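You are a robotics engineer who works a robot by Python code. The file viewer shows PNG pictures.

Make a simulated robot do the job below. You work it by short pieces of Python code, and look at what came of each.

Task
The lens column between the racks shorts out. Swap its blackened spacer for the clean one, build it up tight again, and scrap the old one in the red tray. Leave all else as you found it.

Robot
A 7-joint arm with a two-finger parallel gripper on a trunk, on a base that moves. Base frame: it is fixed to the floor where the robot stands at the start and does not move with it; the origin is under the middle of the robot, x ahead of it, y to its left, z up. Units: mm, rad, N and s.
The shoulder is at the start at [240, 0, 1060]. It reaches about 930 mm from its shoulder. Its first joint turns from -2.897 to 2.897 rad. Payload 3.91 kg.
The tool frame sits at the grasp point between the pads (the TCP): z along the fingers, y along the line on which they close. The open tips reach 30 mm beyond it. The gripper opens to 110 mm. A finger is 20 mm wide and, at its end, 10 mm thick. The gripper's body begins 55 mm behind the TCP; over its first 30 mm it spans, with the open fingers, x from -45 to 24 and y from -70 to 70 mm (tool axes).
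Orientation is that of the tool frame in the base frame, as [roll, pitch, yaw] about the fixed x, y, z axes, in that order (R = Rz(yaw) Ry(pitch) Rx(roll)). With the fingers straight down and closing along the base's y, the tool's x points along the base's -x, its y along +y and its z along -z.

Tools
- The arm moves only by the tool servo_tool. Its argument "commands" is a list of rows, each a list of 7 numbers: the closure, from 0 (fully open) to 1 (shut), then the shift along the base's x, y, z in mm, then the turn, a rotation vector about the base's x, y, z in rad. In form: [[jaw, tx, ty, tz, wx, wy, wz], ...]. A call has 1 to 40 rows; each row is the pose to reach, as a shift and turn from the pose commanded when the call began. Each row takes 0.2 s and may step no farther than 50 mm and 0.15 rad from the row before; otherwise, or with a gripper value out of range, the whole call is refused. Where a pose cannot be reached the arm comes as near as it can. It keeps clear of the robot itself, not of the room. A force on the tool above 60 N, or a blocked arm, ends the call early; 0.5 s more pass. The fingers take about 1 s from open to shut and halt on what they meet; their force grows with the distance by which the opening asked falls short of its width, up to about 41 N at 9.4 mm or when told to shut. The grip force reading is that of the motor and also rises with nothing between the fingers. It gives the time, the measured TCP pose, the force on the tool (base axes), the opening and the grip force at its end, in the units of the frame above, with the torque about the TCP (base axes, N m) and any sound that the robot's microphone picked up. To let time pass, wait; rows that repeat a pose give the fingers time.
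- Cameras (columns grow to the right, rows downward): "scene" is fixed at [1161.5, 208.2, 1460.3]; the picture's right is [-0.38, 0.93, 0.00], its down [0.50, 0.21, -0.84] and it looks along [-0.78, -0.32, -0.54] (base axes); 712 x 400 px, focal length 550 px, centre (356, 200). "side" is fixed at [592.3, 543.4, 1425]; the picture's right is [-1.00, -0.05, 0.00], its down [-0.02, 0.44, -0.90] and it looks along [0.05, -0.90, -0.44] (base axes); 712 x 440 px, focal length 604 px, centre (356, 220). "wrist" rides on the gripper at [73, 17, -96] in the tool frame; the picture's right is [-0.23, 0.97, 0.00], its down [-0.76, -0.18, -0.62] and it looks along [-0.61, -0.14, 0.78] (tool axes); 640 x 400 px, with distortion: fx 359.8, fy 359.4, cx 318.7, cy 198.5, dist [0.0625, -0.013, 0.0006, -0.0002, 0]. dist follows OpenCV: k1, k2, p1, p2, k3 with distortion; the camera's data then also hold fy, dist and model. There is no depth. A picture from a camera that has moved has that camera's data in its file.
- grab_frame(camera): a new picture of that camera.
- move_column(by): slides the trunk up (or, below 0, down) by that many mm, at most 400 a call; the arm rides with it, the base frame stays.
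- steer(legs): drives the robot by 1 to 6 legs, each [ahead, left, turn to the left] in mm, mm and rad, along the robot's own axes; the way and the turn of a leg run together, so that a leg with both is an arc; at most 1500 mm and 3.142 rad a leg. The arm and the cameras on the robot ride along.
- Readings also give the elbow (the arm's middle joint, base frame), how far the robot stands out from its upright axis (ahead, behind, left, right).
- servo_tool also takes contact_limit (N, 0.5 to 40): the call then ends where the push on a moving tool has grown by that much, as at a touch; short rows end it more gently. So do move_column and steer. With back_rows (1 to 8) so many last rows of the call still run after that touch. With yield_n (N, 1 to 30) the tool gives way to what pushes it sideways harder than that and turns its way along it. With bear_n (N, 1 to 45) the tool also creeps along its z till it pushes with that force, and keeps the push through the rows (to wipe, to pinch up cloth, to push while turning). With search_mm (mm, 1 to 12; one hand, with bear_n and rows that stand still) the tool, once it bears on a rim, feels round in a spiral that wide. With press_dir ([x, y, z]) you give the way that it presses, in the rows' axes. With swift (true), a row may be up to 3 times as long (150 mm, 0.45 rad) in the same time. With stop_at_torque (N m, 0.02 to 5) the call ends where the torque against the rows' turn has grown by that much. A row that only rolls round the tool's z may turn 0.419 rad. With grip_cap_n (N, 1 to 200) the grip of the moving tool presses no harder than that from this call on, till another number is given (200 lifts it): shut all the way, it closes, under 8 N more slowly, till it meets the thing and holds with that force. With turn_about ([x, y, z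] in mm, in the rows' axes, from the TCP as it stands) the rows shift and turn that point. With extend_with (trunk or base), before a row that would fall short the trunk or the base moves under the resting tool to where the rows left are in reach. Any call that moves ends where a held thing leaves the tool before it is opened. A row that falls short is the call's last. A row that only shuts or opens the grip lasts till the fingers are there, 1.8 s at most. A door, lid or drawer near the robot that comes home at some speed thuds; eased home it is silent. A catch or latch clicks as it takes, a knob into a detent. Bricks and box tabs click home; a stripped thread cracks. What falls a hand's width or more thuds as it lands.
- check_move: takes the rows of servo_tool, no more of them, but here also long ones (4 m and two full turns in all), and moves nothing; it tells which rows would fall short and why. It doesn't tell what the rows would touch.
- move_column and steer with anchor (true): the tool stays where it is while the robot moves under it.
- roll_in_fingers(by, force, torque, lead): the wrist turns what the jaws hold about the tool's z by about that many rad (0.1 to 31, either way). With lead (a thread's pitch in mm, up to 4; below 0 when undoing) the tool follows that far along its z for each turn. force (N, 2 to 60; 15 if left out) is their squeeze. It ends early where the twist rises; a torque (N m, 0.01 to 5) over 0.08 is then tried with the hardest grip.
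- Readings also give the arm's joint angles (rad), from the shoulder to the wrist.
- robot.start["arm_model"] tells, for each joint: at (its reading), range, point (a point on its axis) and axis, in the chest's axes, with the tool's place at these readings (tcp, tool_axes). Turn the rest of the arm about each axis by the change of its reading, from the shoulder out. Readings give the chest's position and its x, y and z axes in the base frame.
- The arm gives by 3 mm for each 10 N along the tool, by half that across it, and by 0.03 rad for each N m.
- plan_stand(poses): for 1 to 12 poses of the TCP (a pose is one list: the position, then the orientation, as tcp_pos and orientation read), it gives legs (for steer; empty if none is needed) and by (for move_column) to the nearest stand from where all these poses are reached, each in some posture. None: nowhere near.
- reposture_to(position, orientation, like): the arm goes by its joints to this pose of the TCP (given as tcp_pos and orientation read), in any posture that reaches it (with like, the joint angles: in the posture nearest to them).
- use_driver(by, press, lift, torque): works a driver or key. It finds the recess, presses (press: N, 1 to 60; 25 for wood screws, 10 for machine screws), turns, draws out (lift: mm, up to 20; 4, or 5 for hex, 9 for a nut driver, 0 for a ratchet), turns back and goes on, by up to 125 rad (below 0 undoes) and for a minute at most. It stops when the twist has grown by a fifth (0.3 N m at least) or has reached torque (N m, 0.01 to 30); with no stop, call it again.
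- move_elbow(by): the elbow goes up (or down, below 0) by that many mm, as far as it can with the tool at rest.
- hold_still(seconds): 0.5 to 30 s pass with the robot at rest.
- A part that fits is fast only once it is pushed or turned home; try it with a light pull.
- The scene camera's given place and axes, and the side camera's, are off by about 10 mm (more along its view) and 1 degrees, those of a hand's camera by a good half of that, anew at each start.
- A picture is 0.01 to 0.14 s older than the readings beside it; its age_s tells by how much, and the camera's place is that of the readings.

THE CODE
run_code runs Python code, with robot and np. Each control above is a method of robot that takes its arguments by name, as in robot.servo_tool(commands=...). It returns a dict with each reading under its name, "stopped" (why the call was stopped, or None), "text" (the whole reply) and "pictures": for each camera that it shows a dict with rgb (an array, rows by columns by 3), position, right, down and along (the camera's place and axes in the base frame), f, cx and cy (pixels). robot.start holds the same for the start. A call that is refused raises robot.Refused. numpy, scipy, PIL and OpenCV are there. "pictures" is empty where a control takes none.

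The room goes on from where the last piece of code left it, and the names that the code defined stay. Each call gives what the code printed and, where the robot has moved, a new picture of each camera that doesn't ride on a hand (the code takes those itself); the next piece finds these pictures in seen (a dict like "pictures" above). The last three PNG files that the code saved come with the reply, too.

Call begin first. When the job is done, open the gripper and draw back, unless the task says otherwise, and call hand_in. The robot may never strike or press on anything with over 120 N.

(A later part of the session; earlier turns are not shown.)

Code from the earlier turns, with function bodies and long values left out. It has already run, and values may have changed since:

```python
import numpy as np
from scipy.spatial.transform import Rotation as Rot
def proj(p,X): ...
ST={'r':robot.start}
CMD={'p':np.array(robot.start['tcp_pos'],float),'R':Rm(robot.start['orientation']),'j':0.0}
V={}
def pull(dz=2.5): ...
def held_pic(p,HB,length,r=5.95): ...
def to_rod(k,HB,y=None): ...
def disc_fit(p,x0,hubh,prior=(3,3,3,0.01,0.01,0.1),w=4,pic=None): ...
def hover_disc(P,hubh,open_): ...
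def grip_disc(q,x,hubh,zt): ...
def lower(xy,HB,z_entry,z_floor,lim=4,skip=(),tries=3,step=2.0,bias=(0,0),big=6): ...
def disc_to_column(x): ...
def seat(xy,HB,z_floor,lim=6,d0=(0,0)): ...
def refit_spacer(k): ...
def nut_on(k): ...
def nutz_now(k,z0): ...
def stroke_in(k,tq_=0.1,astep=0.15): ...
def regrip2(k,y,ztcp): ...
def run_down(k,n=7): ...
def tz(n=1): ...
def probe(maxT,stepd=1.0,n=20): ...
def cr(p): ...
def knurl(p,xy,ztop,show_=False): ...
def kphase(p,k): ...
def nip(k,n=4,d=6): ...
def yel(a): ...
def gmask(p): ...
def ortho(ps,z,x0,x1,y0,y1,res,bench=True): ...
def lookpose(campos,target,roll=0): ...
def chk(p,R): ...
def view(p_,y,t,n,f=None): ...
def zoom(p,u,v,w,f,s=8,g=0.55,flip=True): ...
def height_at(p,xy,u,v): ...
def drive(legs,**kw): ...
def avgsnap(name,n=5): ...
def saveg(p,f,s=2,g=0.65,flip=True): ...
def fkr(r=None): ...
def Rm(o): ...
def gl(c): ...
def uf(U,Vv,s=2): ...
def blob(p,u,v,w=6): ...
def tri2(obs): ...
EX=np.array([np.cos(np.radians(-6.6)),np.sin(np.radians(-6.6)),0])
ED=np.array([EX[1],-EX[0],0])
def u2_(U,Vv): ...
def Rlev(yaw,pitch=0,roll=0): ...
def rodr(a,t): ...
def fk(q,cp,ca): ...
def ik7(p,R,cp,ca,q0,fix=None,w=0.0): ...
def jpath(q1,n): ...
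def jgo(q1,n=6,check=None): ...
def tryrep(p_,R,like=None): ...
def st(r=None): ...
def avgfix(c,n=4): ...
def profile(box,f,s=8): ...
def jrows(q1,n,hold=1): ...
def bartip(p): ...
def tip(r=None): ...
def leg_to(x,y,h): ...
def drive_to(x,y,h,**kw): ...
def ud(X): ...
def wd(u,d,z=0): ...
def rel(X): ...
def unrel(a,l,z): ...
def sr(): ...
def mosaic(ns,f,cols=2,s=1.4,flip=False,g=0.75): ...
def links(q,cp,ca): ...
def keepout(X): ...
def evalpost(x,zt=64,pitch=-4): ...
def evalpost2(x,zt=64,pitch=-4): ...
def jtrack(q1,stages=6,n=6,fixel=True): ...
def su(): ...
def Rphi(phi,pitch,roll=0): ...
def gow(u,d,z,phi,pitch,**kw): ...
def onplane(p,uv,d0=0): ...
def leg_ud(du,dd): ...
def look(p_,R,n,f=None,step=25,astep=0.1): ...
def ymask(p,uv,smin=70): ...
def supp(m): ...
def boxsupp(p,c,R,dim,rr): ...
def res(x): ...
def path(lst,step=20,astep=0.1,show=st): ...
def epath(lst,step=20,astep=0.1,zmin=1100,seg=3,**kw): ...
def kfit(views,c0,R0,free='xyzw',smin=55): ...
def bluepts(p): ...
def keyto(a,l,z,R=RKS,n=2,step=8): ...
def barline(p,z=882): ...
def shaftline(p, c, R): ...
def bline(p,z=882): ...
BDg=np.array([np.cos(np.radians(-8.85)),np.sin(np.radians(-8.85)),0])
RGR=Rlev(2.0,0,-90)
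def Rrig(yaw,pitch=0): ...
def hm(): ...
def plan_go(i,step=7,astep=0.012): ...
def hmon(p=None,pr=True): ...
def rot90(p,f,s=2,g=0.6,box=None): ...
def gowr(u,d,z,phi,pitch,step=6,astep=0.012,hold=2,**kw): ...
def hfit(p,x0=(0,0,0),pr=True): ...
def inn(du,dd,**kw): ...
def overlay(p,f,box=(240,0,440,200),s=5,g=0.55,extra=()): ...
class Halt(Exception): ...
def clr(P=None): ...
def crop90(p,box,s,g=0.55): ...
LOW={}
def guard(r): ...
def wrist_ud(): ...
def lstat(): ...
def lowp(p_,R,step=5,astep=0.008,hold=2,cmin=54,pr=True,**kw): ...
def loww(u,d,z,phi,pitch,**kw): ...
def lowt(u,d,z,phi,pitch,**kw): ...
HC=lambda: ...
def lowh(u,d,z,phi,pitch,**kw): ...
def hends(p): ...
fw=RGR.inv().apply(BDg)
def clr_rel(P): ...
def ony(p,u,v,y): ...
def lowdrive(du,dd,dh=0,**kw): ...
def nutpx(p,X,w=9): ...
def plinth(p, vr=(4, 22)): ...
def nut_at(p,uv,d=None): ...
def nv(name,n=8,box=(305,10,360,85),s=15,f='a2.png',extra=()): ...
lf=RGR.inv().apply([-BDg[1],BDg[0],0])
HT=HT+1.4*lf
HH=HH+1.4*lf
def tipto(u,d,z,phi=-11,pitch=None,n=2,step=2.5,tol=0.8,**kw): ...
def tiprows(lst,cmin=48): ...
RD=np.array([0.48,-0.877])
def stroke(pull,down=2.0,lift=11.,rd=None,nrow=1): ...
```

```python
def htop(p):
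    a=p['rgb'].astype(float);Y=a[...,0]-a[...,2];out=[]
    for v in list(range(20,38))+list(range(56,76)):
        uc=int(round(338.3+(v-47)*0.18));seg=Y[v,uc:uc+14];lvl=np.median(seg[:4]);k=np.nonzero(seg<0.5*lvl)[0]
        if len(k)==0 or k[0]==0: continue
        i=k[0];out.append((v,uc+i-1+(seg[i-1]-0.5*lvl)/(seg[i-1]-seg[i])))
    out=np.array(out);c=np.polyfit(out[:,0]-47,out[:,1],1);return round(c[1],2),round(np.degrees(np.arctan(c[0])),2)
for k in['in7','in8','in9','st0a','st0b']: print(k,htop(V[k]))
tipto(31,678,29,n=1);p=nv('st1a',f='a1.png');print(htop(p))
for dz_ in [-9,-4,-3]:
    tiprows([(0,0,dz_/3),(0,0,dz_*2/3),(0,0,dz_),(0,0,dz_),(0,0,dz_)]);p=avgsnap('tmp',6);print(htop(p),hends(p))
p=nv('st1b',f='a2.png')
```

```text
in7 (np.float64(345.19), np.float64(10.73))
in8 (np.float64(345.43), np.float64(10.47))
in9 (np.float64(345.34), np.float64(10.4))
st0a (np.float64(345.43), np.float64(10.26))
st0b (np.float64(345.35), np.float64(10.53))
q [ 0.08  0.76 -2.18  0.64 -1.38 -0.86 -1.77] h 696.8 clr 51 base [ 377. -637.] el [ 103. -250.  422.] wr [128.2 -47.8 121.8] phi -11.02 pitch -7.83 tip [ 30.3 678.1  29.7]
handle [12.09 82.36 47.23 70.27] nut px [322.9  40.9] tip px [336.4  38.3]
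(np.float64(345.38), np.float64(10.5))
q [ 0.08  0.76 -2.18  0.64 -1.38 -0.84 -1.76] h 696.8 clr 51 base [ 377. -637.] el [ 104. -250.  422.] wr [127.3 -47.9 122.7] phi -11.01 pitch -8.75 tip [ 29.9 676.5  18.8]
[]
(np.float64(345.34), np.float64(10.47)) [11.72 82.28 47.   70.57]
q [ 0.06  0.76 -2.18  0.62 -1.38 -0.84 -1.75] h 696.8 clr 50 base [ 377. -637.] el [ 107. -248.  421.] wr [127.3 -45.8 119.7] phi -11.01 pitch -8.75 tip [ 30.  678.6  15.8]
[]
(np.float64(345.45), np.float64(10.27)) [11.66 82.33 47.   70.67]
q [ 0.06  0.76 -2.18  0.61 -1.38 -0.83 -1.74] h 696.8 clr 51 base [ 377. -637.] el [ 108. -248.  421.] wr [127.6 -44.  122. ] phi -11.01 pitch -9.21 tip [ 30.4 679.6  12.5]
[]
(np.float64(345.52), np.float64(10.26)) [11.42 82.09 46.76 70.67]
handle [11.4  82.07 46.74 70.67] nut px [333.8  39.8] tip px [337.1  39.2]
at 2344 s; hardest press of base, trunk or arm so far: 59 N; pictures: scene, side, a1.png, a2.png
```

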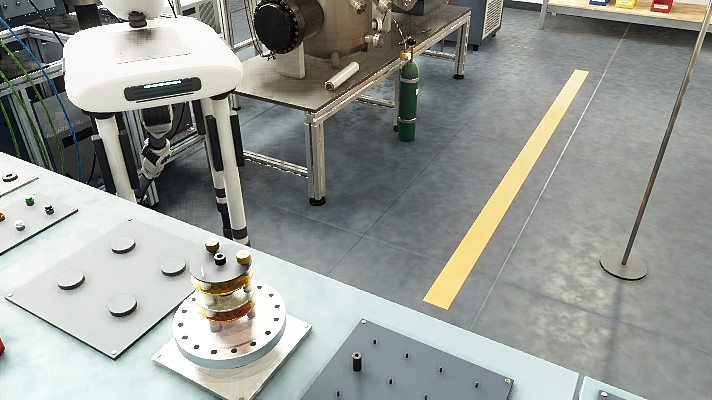

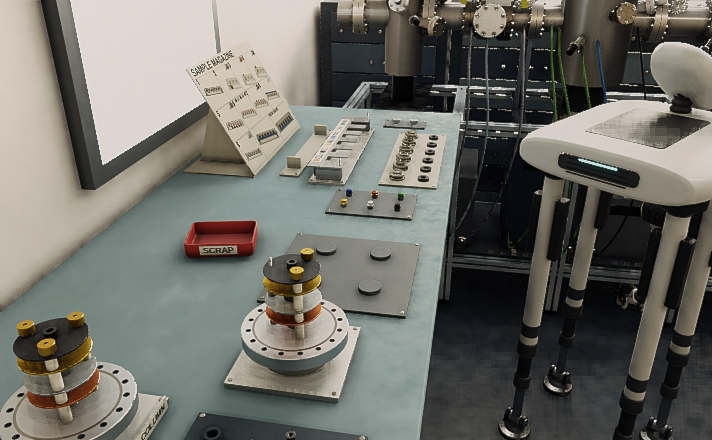

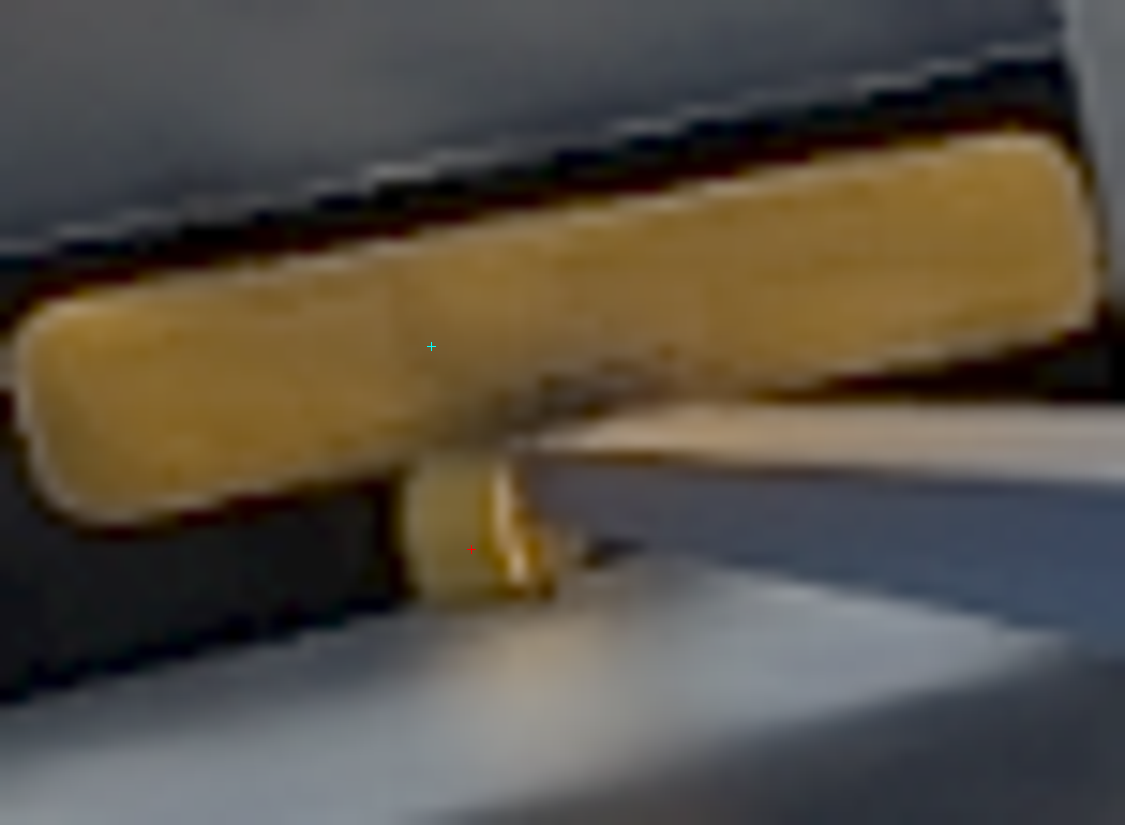

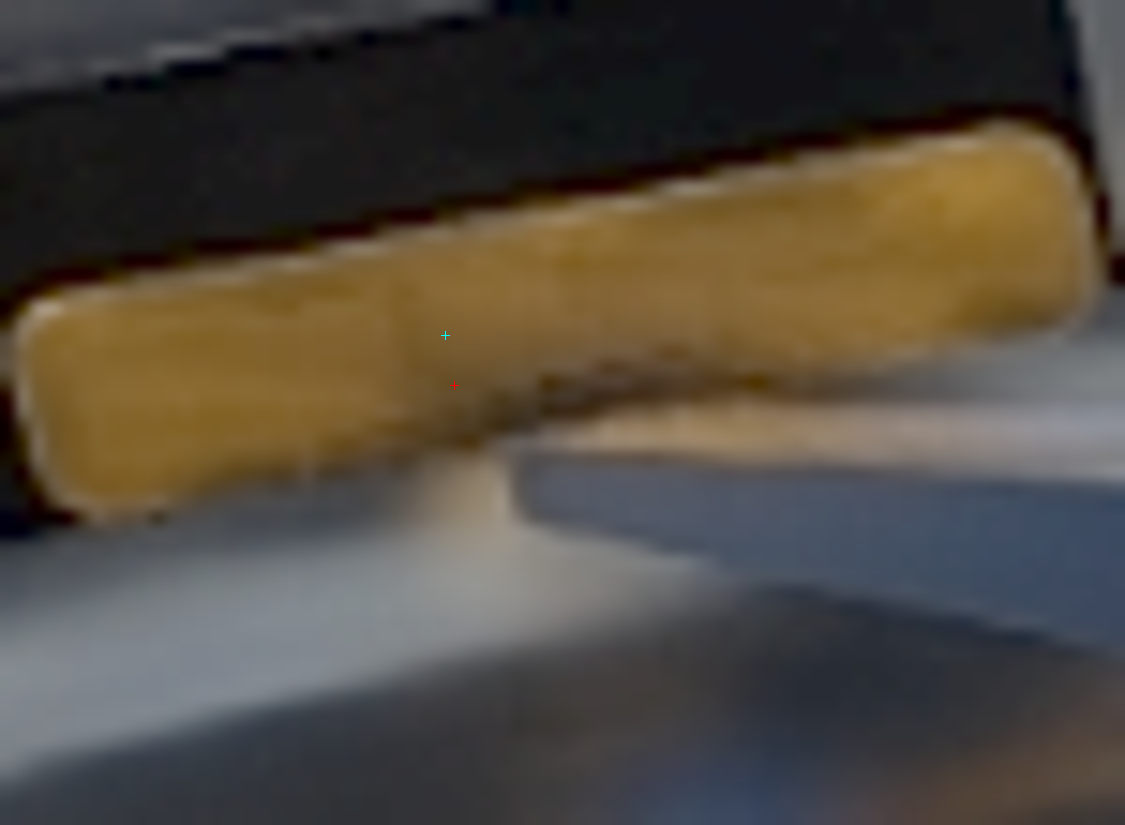

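```python
tiprows([(0,0,5),(0,0,10),(0,0,16),(0,0,16),(0,0,16)])
p=avgsnap('tmp',6);print(hends(p),htop(p))
for i in range(4):
    tiprows([(-0.4,2,0),(-0.8,4,0),(-0.8,4,0),(-0.8,4,0)]);p=avgsnap('tmp',6);e=hends(p);print(e,htop(p),ST['r']['mean force'])
    if e[2]>47.6: break
p=nv('st1c',f='a2.png')
```

```text
q [ 0.08  0.76 -2.18  0.64 -1.38 -0.85 -1.77] h 696.8 clr 51 base [ 377. -637.] el [ 103. -250.  422.] wr [127.2 -47.6 122.8] phi -10.92 pitch -7.99 tip [ 30.8 678.2  28.7]
[]
[11.89 82.56 47.23 70.67] (np.float64(345.37), np.float64(10.46))
q [ 0.06  0.76 -2.18  0.61 -1.39 -0.85 -1.74] h 696.8 clr 51 base [ 377. -637.] el [ 108. -247.  421.] wr [127.5 -43.  123.4] phi -10.93 pitch -8.04 tip [ 31.1 682.8  28.6]
[]
[12.   82.27 47.14 70.27] (np.float64(345.38), np.float64(10.43)) [0.09, 0.11, -1.91]
q [ 0.04  0.76 -2.17  0.58 -1.39 -0.84 -1.72] h 696.8 clr 51 base [ 377. -637.] el [ 113. -244.  421.] wr [126.4 -38.7 123.5] phi -10.93 pitch -8.04 tip [ 29.9 687.   28.7]
[]
[11.9  82.77 47.33 70.86] (np.float64(345.4), np.float64(10.39)) [0.14, 0.08, -1.61]
q [-0.01  0.75 -2.16  0.52 -1.39 -0.84 -1.69] h 696.8 clr 49 base [ 377. -637.] el [ 123. -240.  420.] wr [126.5 -35.3 121.3] phi -10.93 pitch -8.04 tip [ 30.  690.4  26.5]
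[]
[11.94 83.88 47.91 71.94] (np.float64(345.52), np.float64(10.26)) [0.08, 0.05, -1.69]
handle [11.89 83.93 47.91 72.04] nut px [323.3  44.4] tip px [335.9  39.9]
at 2348 s; hardest press of base, trunk or arm so far: 59 N; pictures: scene, side, a2.png
```

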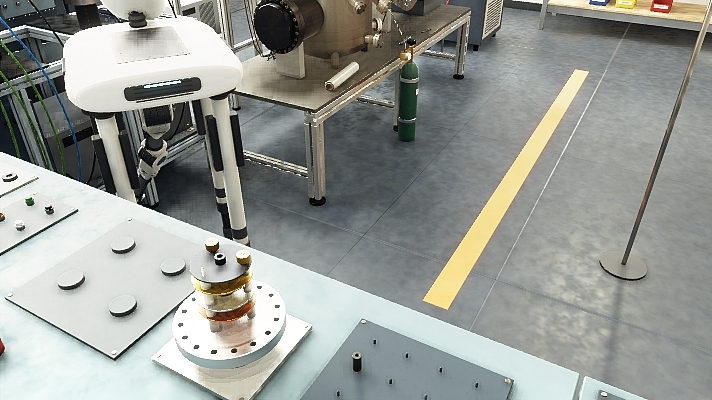

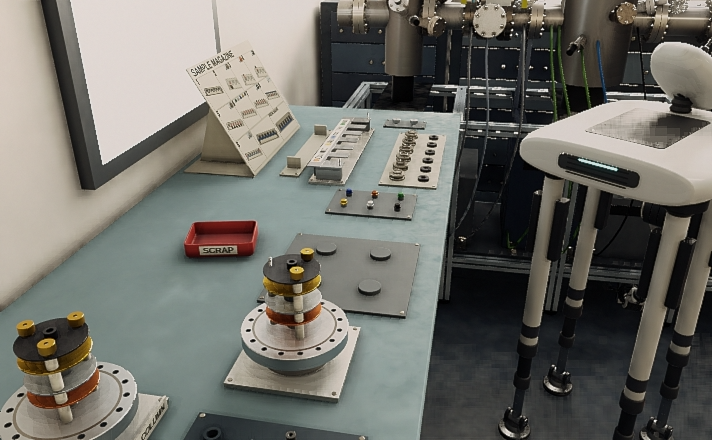

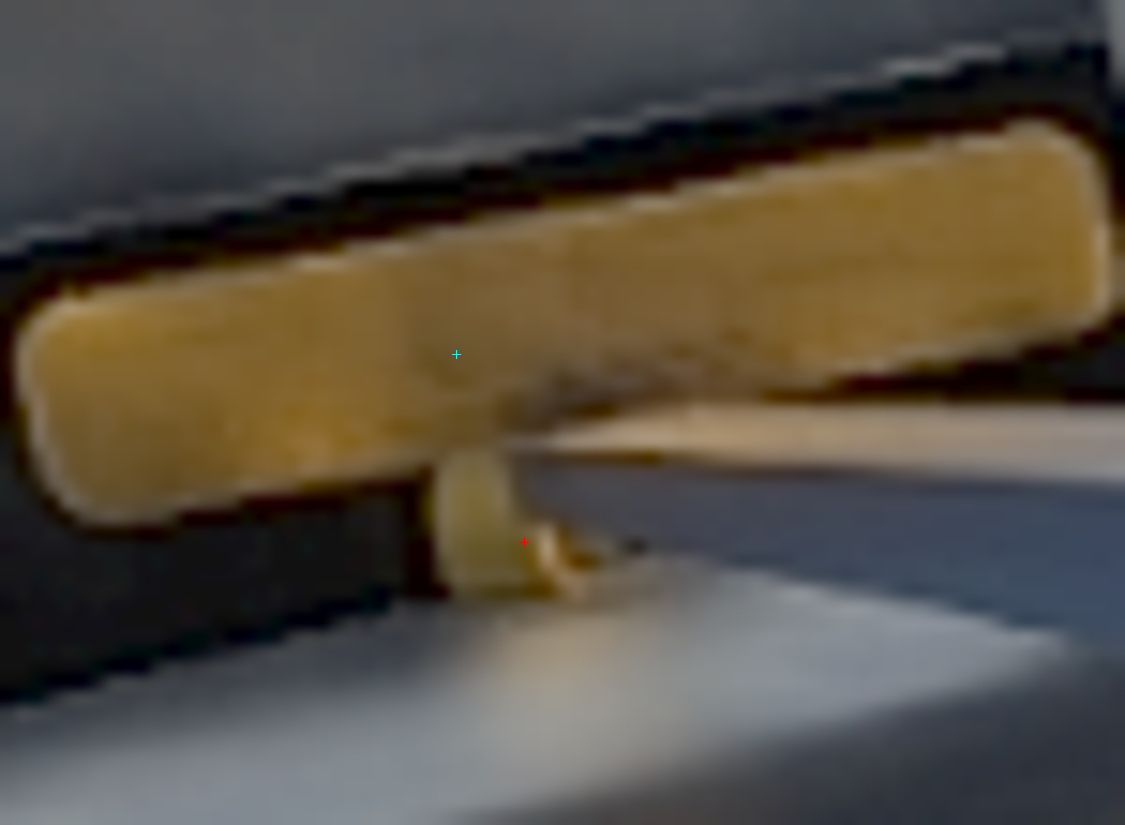

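```python
HT=HT-6*fw;HH=HH-6*fw
def tipat(u,d,z,n=2):
    e=np.array([u,d,z])-ud(tip());k=max(n,int(np.ceil(np.abs(e).max()/3)))
    return tiprows([tuple(e*(i+1)/k) for i in range(k)]+[tuple(e)]*2,cmin=46)
def probe_at(u,d,zlow=13.):
    if ud(tip())[2]<25: tipat(*ud(tip())[:2],28.5)
    tipat(u,d,28.5);a=htop(avgsnap('tmp',5))[0];tipat(u,d,zlow);p=avgsnap('pr',6);b=htop(p)[0];print('>> probe',u,d,'top',a,b,'rise %.2f'%(b-a),hends(p));return b-a
tipat(30,682,28.5)
for u in [38,45,23]:
    rise=probe_at(u,682.5)
    if rise>0.4: break
p=nv('st1d',f='a2.png')
```

```text
q [ 0.02  0.75 -2.17  0.56 -1.39 -0.84 -1.7 ] h 696.8 clr 50 base [ 377. -637.] el [ 116. -243.  421.] wr [124.6 -38.4 122.6] phi -10.93 pitch -8.04 tip [ 29.3 681.5  28.7]
[]
q [ 0.01  0.75 -2.15  0.57 -1.38 -0.84 -1.73] h 696.8 clr 49 base [ 377. -637.] el [ 118. -243.  420.] wr [132.3 -37.3 120.9] phi -10.97 pitch -7.99 tip [ 36.3 682.6  27.6]
[]
q [-0.    0.75 -2.15  0.55 -1.38 -0.83 -1.72] h 696.8 clr 49 base [ 377. -637.] el [ 122. -241.  419.] wr [134.6 -36.5 121.7] phi -10.83 pitch -8.88 tip [ 40.7 682.2  17.2]
[]
>> probe 38 682.5 top 345.37 345.43 rise 0.06 [11.52 83.86 47.69 72.34]
q [ 0.    0.75 -2.15  0.56 -1.38 -0.84 -1.73] h 696.8 clr 49 base [ 377. -637.] el [ 121. -241.  420.] wr [133.7 -36.9 122.2] phi -10.81 pitch -8.09 tip [ 39.8 683.1  27.6]
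[]
q [ 0.02  0.75 -2.15  0.58 -1.37 -0.84 -1.76] h 696.8 clr 49 base [ 377. -637.] el [ 118. -243.  420.] wr [139.1 -38.2 122.2] phi -10.81 pitch -8.09 tip [ 45.2 681.8  27.6]
[]
q [ 0.    0.75 -2.14  0.57 -1.37 -0.82 -1.75] h 696.8 clr 49 base [ 377. -637.] el [ 121. -241.  420.] wr [138.6 -35.2 123.2] phi -10.99 pitch -9.27 tip [ 42.9 682.4  13.4]
[]
>> probe 45 682.5 top 345.48 345.55 rise 0.07 [11.52 83.96 47.74 72.44]
q [ 0.02  0.75 -2.14  0.59 -1.38 -0.84 -1.75] h 696.8 clr 50 base [ 377. -637.] el [ 118. -243.  420.] wr [139.5 -37.  122.9] phi -10.84 pitch -8.13 tip [ 45.2 682.9  27.9]
[]
q [ 0.02  0.75 -2.17  0.53 -1.41 -0.84 -1.67] h 696.8 clr 50 base [ 377. -637.] el [ 117. -242.  421.] wr [115.4 -36.9 121.9] phi -10.86 pitch -8.27 tip [ 20.9 682.7  25. ]
[]
q [-0.    0.75 -2.16  0.51 -1.4  -0.83 -1.67] h 696.8 clr 49 base [ 377. -637.] el [ 122. -241.  420.] wr [120.4 -35.9 121.3] phi -11.04 pitch -8.71 tip [ 23.8 682.7  18.7]
[]
>> probe 23 682.5 top 345.55 345.51 rise -0.04 [11.86 84.1  47.98 72.24]
handle [11.88 84.12 48.   72.24] nut px [328.5  38.4] tip px [336.8  40.6]
at 2361 s; hardest press of base, trunk or arm so far: 59 N; pictures: scene, side, a2.png
```

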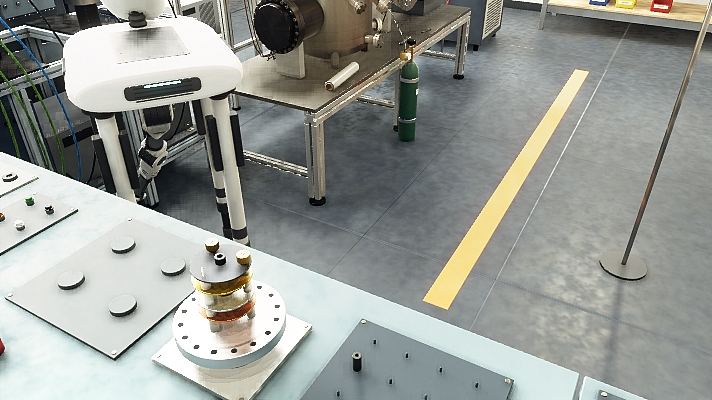

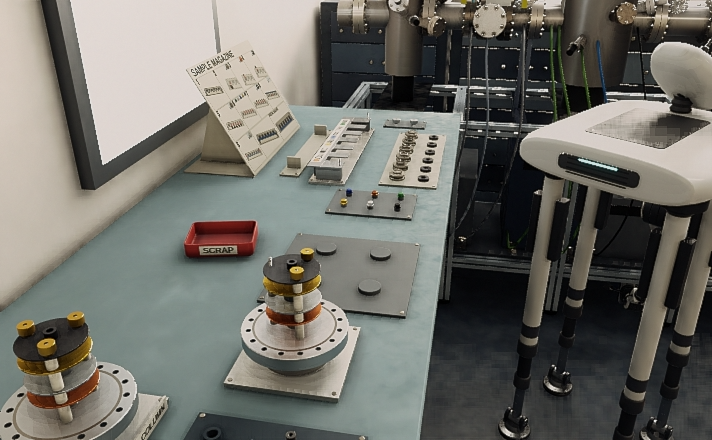

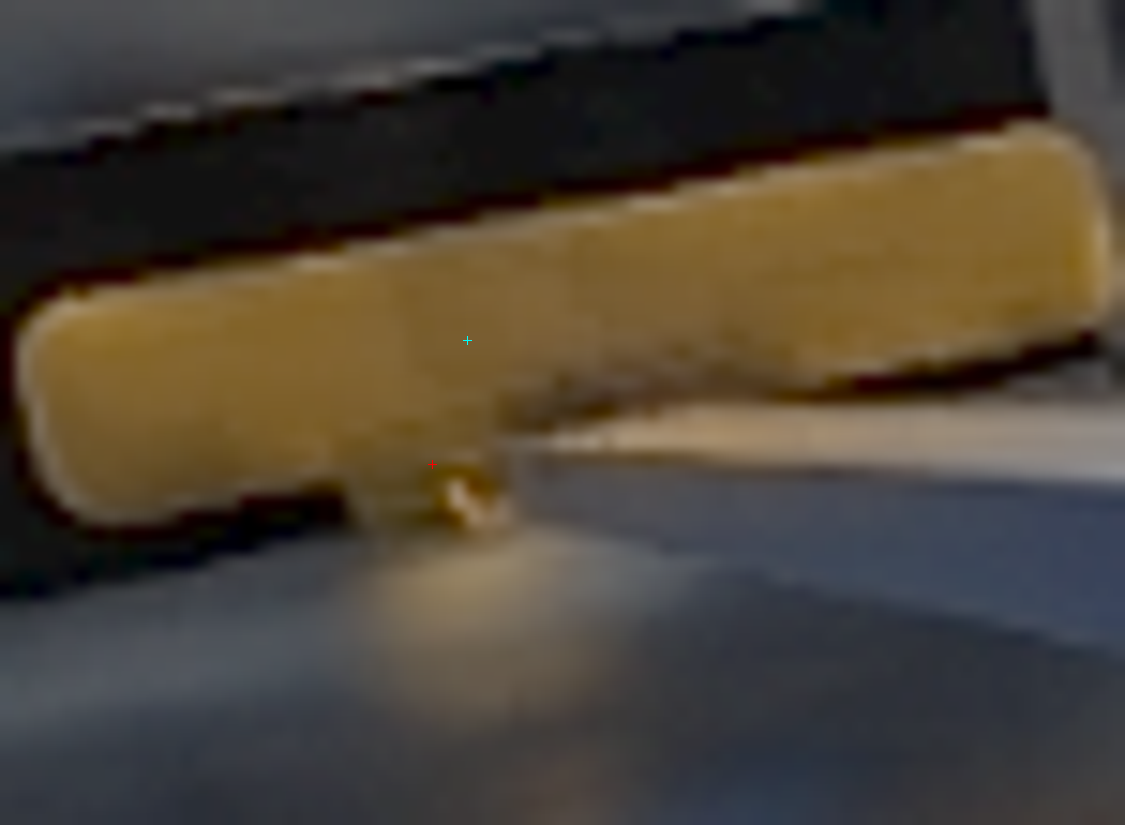

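```python
def ctip(): return ud(CMD['p']+CMD['R'].apply(HT))
def tipc(u,d,z,stp=3.):
    e=np.array([u,d,z])-ctip();k=max(2,int(np.ceil(np.abs(e).max()/stp)))
    return tiprows([tuple(e*(i+1)/k) for i in range(k)]+[tuple(e)]*2,cmin=46)
print(ctip(),ud(tip()))
c=ctip();tipc(c[0],c[1]-2,29);tipc(55,668,29)
for z in [12,6,2,-2]:
    tipc(55,668,z);p=avgsnap('fl%d'%z,6);print('>>',z,htop(p),hends(p),ST['r']['ft_torque'])
p=nv('st1e',f='a2.png')
```

```text
[ 23.1668521 681.129955   16.7482624] [ 23.82074074 682.65621099  18.68073133]
q [ 0.04  0.76 -2.17  0.56 -1.41 -0.84 -1.7 ] h 696.8 clr 51 base [ 377. -637.] el [ 113. -244.  421.] wr [118.2 -40.1 122.2] phi -10.82 pitch -7.91 tip [ 24.1 680.2  29.8]
[]
q [ 0.09  0.74 -2.15  0.69 -1.37 -0.86 -1.85] h 696.8 clr 48 base [ 377. -637.] el [ 105. -253.  419.] wr [150.2 -49.6 120.9] phi -10.82 pitch -7.91 tip [ 56.1 670.7  28.5]
[]
q [ 0.08  0.74 -2.15  0.69 -1.36 -0.83 -1.85] h 696.8 clr 49 base [ 377. -637.] el [ 107. -252.  419.] wr [151.9 -48.1 123.1] phi -11.00 pitch -9.38 tip [ 56.  669.3  12.1]
[]
>> 12 (np.float64(345.48), np.float64(10.24)) [11.58 83.82 47.7  72.24] [0.46, -0.14, 0.02]
q [ 0.06  0.74 -2.14  0.66 -1.36 -0.83 -1.83] h 696.8 clr 48 base [ 377. -637.] el [ 110. -251.  418.] wr [150.  -47.5 121.4] phi -11.02 pitch -9.47 tip [ 53.9 669.7   9.2]
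[]
>> 6 (np.float64(345.54), np.float64(10.2)) [11.35 83.78 47.57 72.44] [0.47, -0.16, -0.01]
q [ 0.07  0.74 -2.14  0.66 -1.36 -0.82 -1.83] h 696.8 clr 48 base [ 377. -637.] el [ 110. -250.  418.] wr [150.8 -46.9 122.4] phi -11.01 pitch -9.94 tip [ 55.  669.4   4.5]
[]
>> 2 (np.float64(345.53), np.float64(10.34)) [11.38 83.62 47.5  72.24] [0.48, -0.16, -0.02]
q [ 0.06  0.74 -2.14  0.66 -1.36 -0.81 -1.83] h 696.8 clr 48 base [ 377. -637.] el [ 110. -250.  418.] wr [149.3 -46.1 122.6] phi -11.05 pitch -10.35 tip [ 53.2 669.3  -0.6]
[]
>> -2 (np.float64(345.7), np.float64(10.28)) [11.23 83.37 47.3  72.14] [0.44, -0.14, 0.03]
handle [11.24 83.29 47.27 72.04] nut px [347.1  51.9] tip px [338.8  40.8]
at 2370 s; hardest press of base, trunk or arm so far: 59 N; pictures: scene, side, a2.png
```

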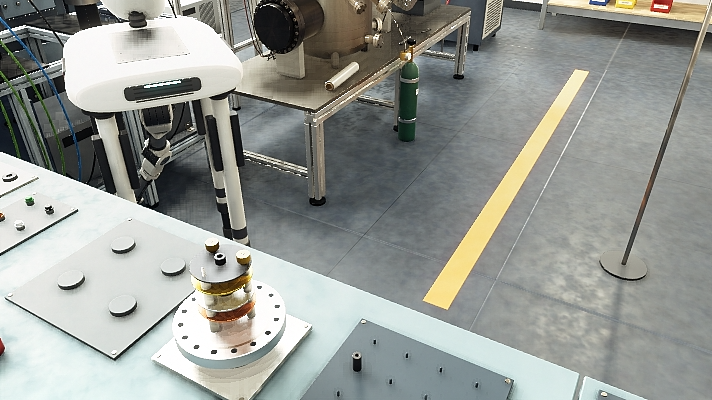

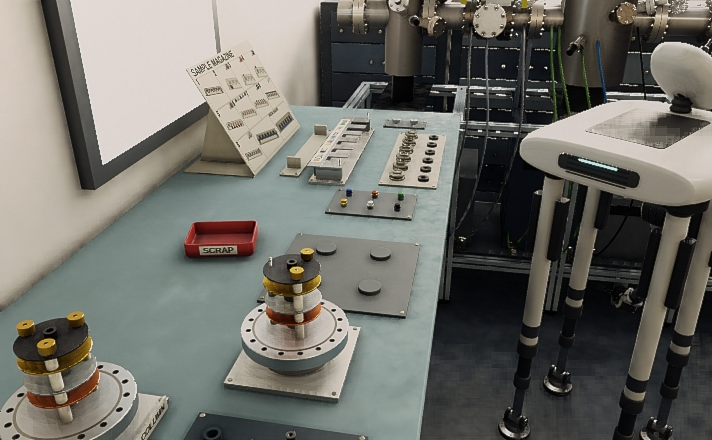

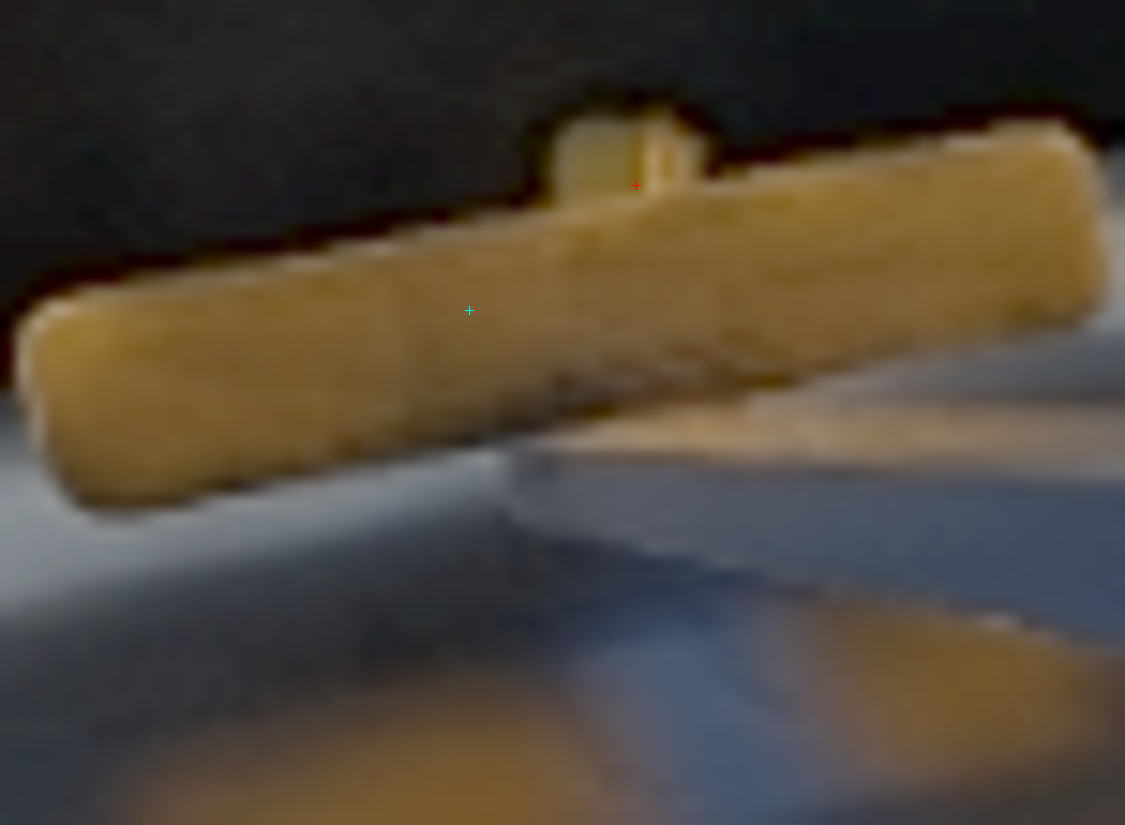

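```python
def tq(n=16):
    T=[]
    for i in range(n):
        r=robot.hold_still(seconds=0.5);guard(r);T.append(r['ft_torque'])
    ST['r']=r;T=np.array(T);b=(CMD['R']*RGR.inv()).apply(BDg);ax=np.cross([0,0,1],b);ax/=np.linalg.norm(ax);m=T@ax
    return m.mean(),m.std()/np.sqrt(n)
print('on floor',np.round(tq(),4))
tipc(55,668,-4.5);print('deeper',np.round(tq(),4),htop(avgsnap('tmp',6)))
tipc(55,668,10);print('free',np.round(tq(),4),htop(avgsnap('tmp',6)))
tipc(55,668,28);print('free',np.round(tq(),4),htop(avgsnap('tmp',6)),hends(V['tmp']))
```

```text
on floor [0.4557 0.0044]
q [ 0.06  0.74 -2.14  0.66 -1.36 -0.81 -1.83] h 696.8 clr 48 base [ 377. -637.] el [ 111. -249.  418.] wr [149.5 -45.9 122.2] phi -11.05 pitch -10.35 tip [ 53.4 669.5  -1. ]
[]
deeper [0.4472 0.0043] (np.float64(345.76), np.float64(10.39))
q [ 0.08  0.74 -2.14  0.68 -1.36 -0.83 -1.84] h 696.8 clr 49 base [ 377. -637.] el [ 108. -251.  419.] wr [151.4 -48.3 122.1] phi -11.06 pitch -9.50 tip [ 54.9 668.8   9.7]
[]
free [0.4848 0.0033] (np.float64(345.5), np.float64(10.43))
q [ 0.09  0.74 -2.15  0.7  -1.37 -0.85 -1.85] h 696.8 clr 49 base [ 377. -637.] el [ 104. -253.  419.] wr [150.1 -51.3 123.3] phi -10.97 pitch -8.17 tip [ 54.2 668.3  27.8]
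[]
free [0.4791 0.0039] (np.float64(345.48), np.float64(10.14)) [11.46 83.7  47.58 72.24]
at 2406 s; hardest press of base, trunk or arm so far: 59 N; pictures: scene, side
```

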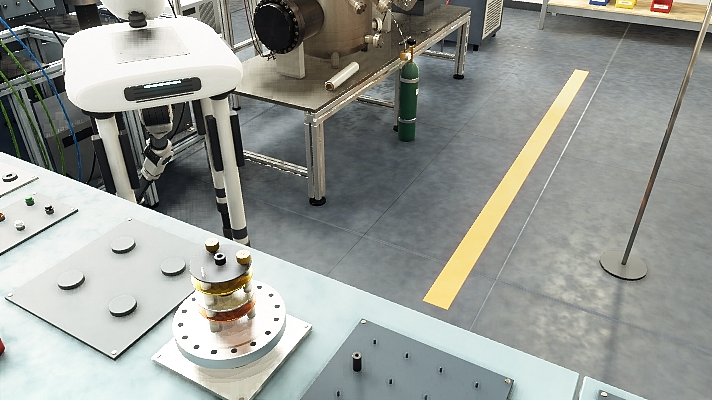

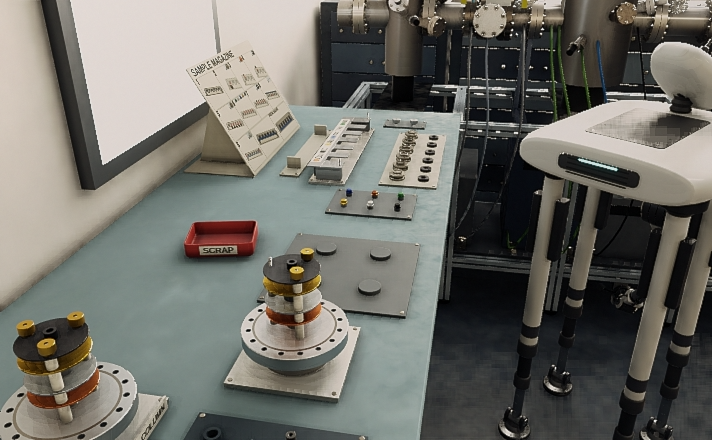

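```python
def probe2(u,d,zlow=14.):
    c=ctip()
    if c[2]<26: tipc(c[0],c[1],29)
    tipc(u,d,29);tipc(u,d,zlow);m,s=tq(12);p=avgsnap('pr',6);print('>> probe',u,d,'torque %.3f +- %.3f'%(m,s),htop(p),hends(p));return m
for u in [32,41,23,50]:
    m=probe2(u,681.5)
    if m<0.466: break
p=nv('st1f',f='a2.png')
```

```text
q [ 0.02  0.75 -2.15  0.57 -1.4  -0.84 -1.72] h 696.8 clr 50 base [ 377. -637.] el [ 116. -243.  421.] wr [128.8 -36.4 122.2] phi -10.86 pitch -8.05 tip [ 34.2 683.6  28.2]
[]
q [ 0.    0.75 -2.14  0.54 -1.4  -0.82 -1.7 ] h 696.8 clr 49 base [ 377. -637.] el [ 121. -242.  420.] wr [128.  -35.1 122.6] phi -10.91 pitch -9.07 tip [ 33.2 683.   15.5]
[]
>> probe 32 681.5 torque 0.454 +- 0.006 (np.float64(345.5), np.float64(10.25)) [11.63 83.47 47.55 71.85]
handle [11.6  83.55 47.57 71.94] nut px [332.2  43.1] tip px [337.3  39.6]
at 2416 s; hardest press of base, trunk or arm so far: 59 N; pictures: scene, side, a2.png
```

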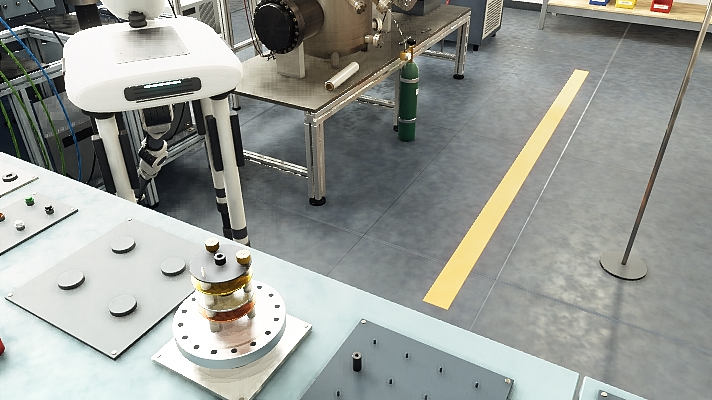

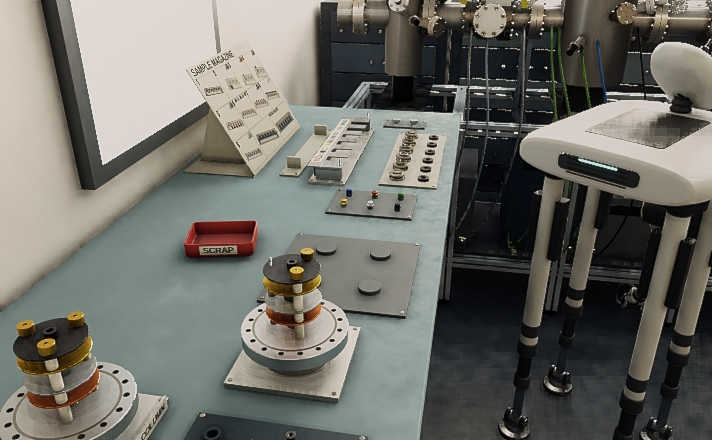

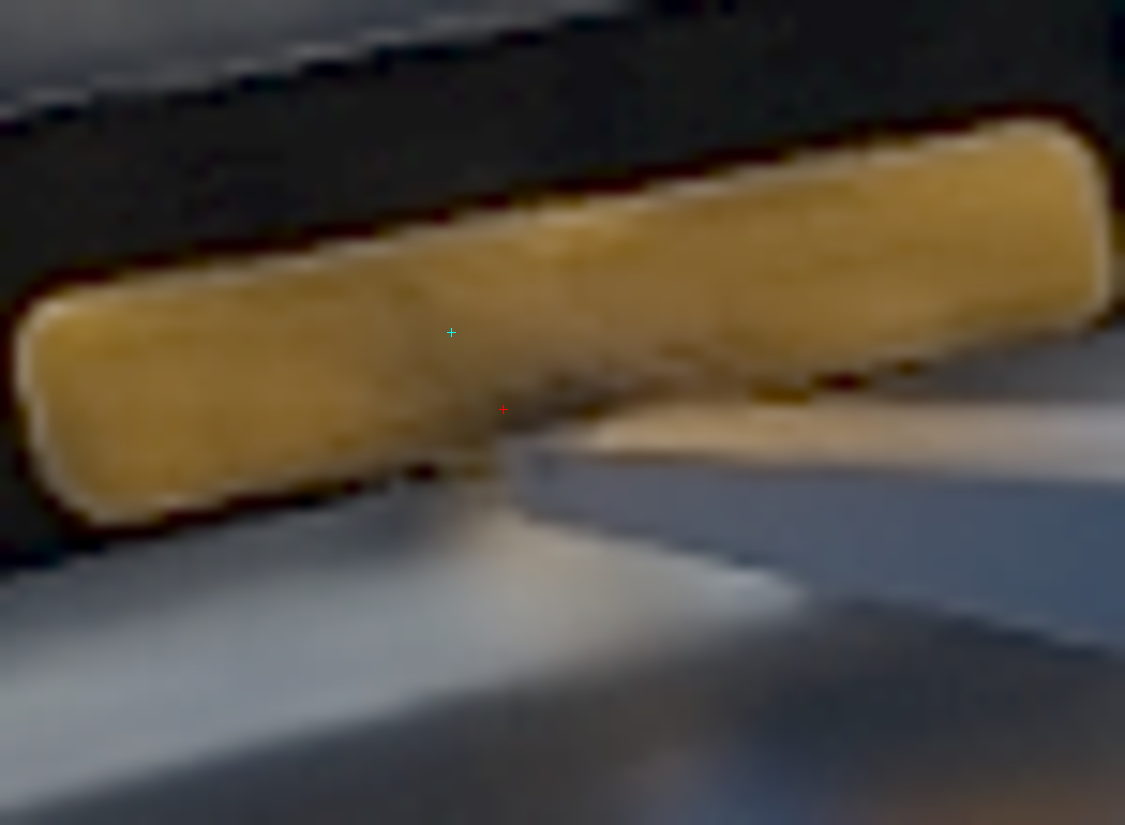

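```python
def kick(p):
    # upper edge of the toe-kick (dark below, lighter above): image u at column v=40
    a=p['rgb'].astype(float).mean(2);out=[]
    uv=proj(p,wd(45,660,45))
    for v in range(10,70):
        u0=int(round(uv[0]+(v-uv[1])*0.19))
        if u0<347.5+(v-47)*0.18+2: continue
        seg=a[v,max(u0-4,int(349+(v-47)*0.18)):u0+6];b=max(u0-4,int(349+(v-47)*0.18));g=seg[1:]-seg[:-1];i=int(np.argmax(g));k=slice(max(i-1,0),i+2);gg=np.clip(g[k],0,None);out.append((v,b+(np.arange(len(g))[k]*gg).sum()/gg.sum()+0.5))
    if len(out)<15: return None
    out=np.array(out);c=np.polyfit(out[:,0]-40,out[:,1],1);k=np.abs(np.polyval(c,out[:,0]-40)-out[:,1])<0.8;c=np.polyfit(out[k,0]-40,out[k,1],1);return c[1]
for k in['in9','st0a','st1a','st1b','st1c','st1d','fl12','fl6','fl2','fl-2','st1f']:
    p=V[k];t=ud(p['tcp']+Rm(p['ori']).apply(HT));kk=kick(p);print(k,t.round(1),None if kk is None else (round(kk,2),round(t[2]+(kk-337.2)/0.665,1)))
```

```text
in9 [ 32.3 671.1  28.6] None
st0a [ 33.  672.7  21.3] (np.float64(353.83), np.float64(46.3))
st1a [ 31.5 672.2  30.6] None
st1b [ 31.5 673.8  13.4] (np.float64(358.77), np.float64(45.9))
st1c [ 31.2 684.6  27.4] None
st1d [ 23.8 682.7  18.7] (np.float64(354.77), np.float64(45.1))
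fl12 [ 56.  669.3  12.1] (np.float64(359.92), np.float64(46.3))
fl6 [ 53.9 669.7   9.2] (np.float64(362.07), np.float64(46.6))
fl2 [ 55.  669.4   4.5] (np.float64(365.35), np.float64(46.9))
fl-2 [ 53.2 669.3  -0.6] (np.float64(368.98), np.float64(47.2))
st1f [ 33.1 683.   15.6] (np.float64(357.04), np.float64(45.4))
at 2416 s; hardest press of base, trunk or arm so far: 59 N; pictures: none, as the robot has not moved
```

```python
def tipfine(u,d,z,tol=1.2,n=3):
    c=np.array([u,d,z],float)
    for i in range(n):
        r=tipc(*c);e=np.array([u,d,z])-ud(tip())
        if np.abs(e).max()<tol: break
        c=c+0.8*e
    return ud(tip())
import io,contextlib
def quiet(f,*a,**k):
    b=io.StringIO()
    try:
        with contextlib.redirect_stdout(b): return f(*a,**k)
    except Exception:
        print(b.getvalue());raise
def probe3(u,d,z):
    c=ctip()
    if c[2]<25: quiet(tipc,c[0],c[1]-1,28)
    quiet(tipc,u,d,28);t=quiet(tipfine,u,d,z,1.5,2);m,s=tq(10);p=avgsnap('pr',5);print('>> tip',t.round(1),'torque %.3f +- %.3f'%(m,s),htop(p)[0],hends(p),'clr %.0f'%clr());return m
for u in [36,41,46,31,26]:
    probe3(u,680,17.5)
```

```text
>> tip [ 34.4 679.5  16.7] torque 0.447 +- 0.007 345.61 [11.59 83.83 47.71 72.24] clr 50
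>> tip [ 41.4 680.4  17.5] torque 0.485 +- 0.006 345.5 [11.64 83.68 47.66 72.04] clr 47
>> tip [ 48.6 679.2  17.3] torque 0.482 +- 0.005 345.51 [11.64 83.78 47.71 72.14] clr 48
>> tip [ 32.  679.9  15.9] torque 0.466 +- 0.005 345.52 [11.79 83.53 47.66 71.75] clr 48
>> tip [ 24.3 680.3  19.3] torque 0.484 +- 0.006 345.47 [11.81 84.25 48.03 72.44] clr 50
at 2466 s; hardest press of base, trunk or arm so far: 59 N; pictures: scene, side
```

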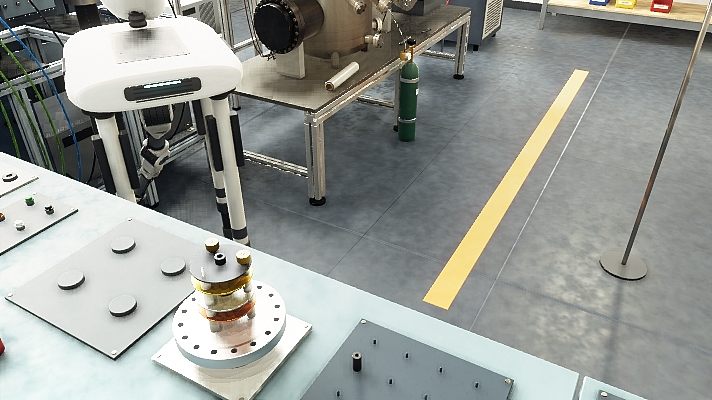

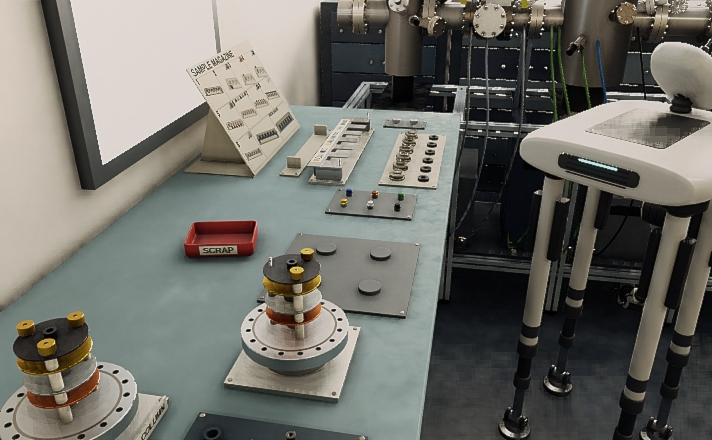

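```python
c=ctip();quiet(tipc,c[0],c[1]-1,28)
print(quiet(tipfine,35.5,686,27,1.5,2).round(1));p=nv('st2a',f='a1.png');print(htop(p))
c=ctip();quiet(tiprows,[(0,-0.5,-3),(0,-1,-6),(0,-1,-9),(0,-1,-12),(0,-1,-12),(0,-1,-12)],cmin=46);print(ud(tip()).round(1),np.round(tq(10),3));p=avgsnap('st2b',6);print(htop(p),hends(p))
def stroke(pull,rd=None,nrow=2,lift=13.):
    rd=RD if rd is None else rd;a=pull-3
    L_=[(*(rd*a*(i+1)/nrow),0) for i in range(nrow)]+[(*(rd*(a+7)),lift*0.8),(*(rd*(a+8)),lift)];L_+=[L_[-1]]*3
    return tiprows(L_,cmin=45)
stroke(12,nrow=1)
p=nv('st2c',f='a2.png')
```

```text
[ 36.1 685.3  28.4]
handle [11.55 83.98 47.77 72.44] nut px [325.6  46.6] tip px [338.1  38.8]
(np.float64(345.42), np.float64(10.4))
[ 34.8 684.7  15.5] [0.436 0.004]
(np.float64(345.52), np.float64(10.24)) [11.65 83.69 47.67 72.04]
q [ 0.1   0.74 -2.15  0.68 -1.4  -0.84 -1.82] h 696.8 clr 49 base [ 377. -637.] el [ 102. -254.  419.] wr [139.9 -50.7 124. ] phi -10.98 pitch -8.33 tip [ 44.  668.7  26.4]
[]
handle [11.47 83.91 47.69 72.44] nut px [327.9  48.8] tip px [336.9  39.8]
at 2477 s; hardest press of base, trunk or arm so far: 59 N; pictures: scene, side, a1.png, a2.png
```

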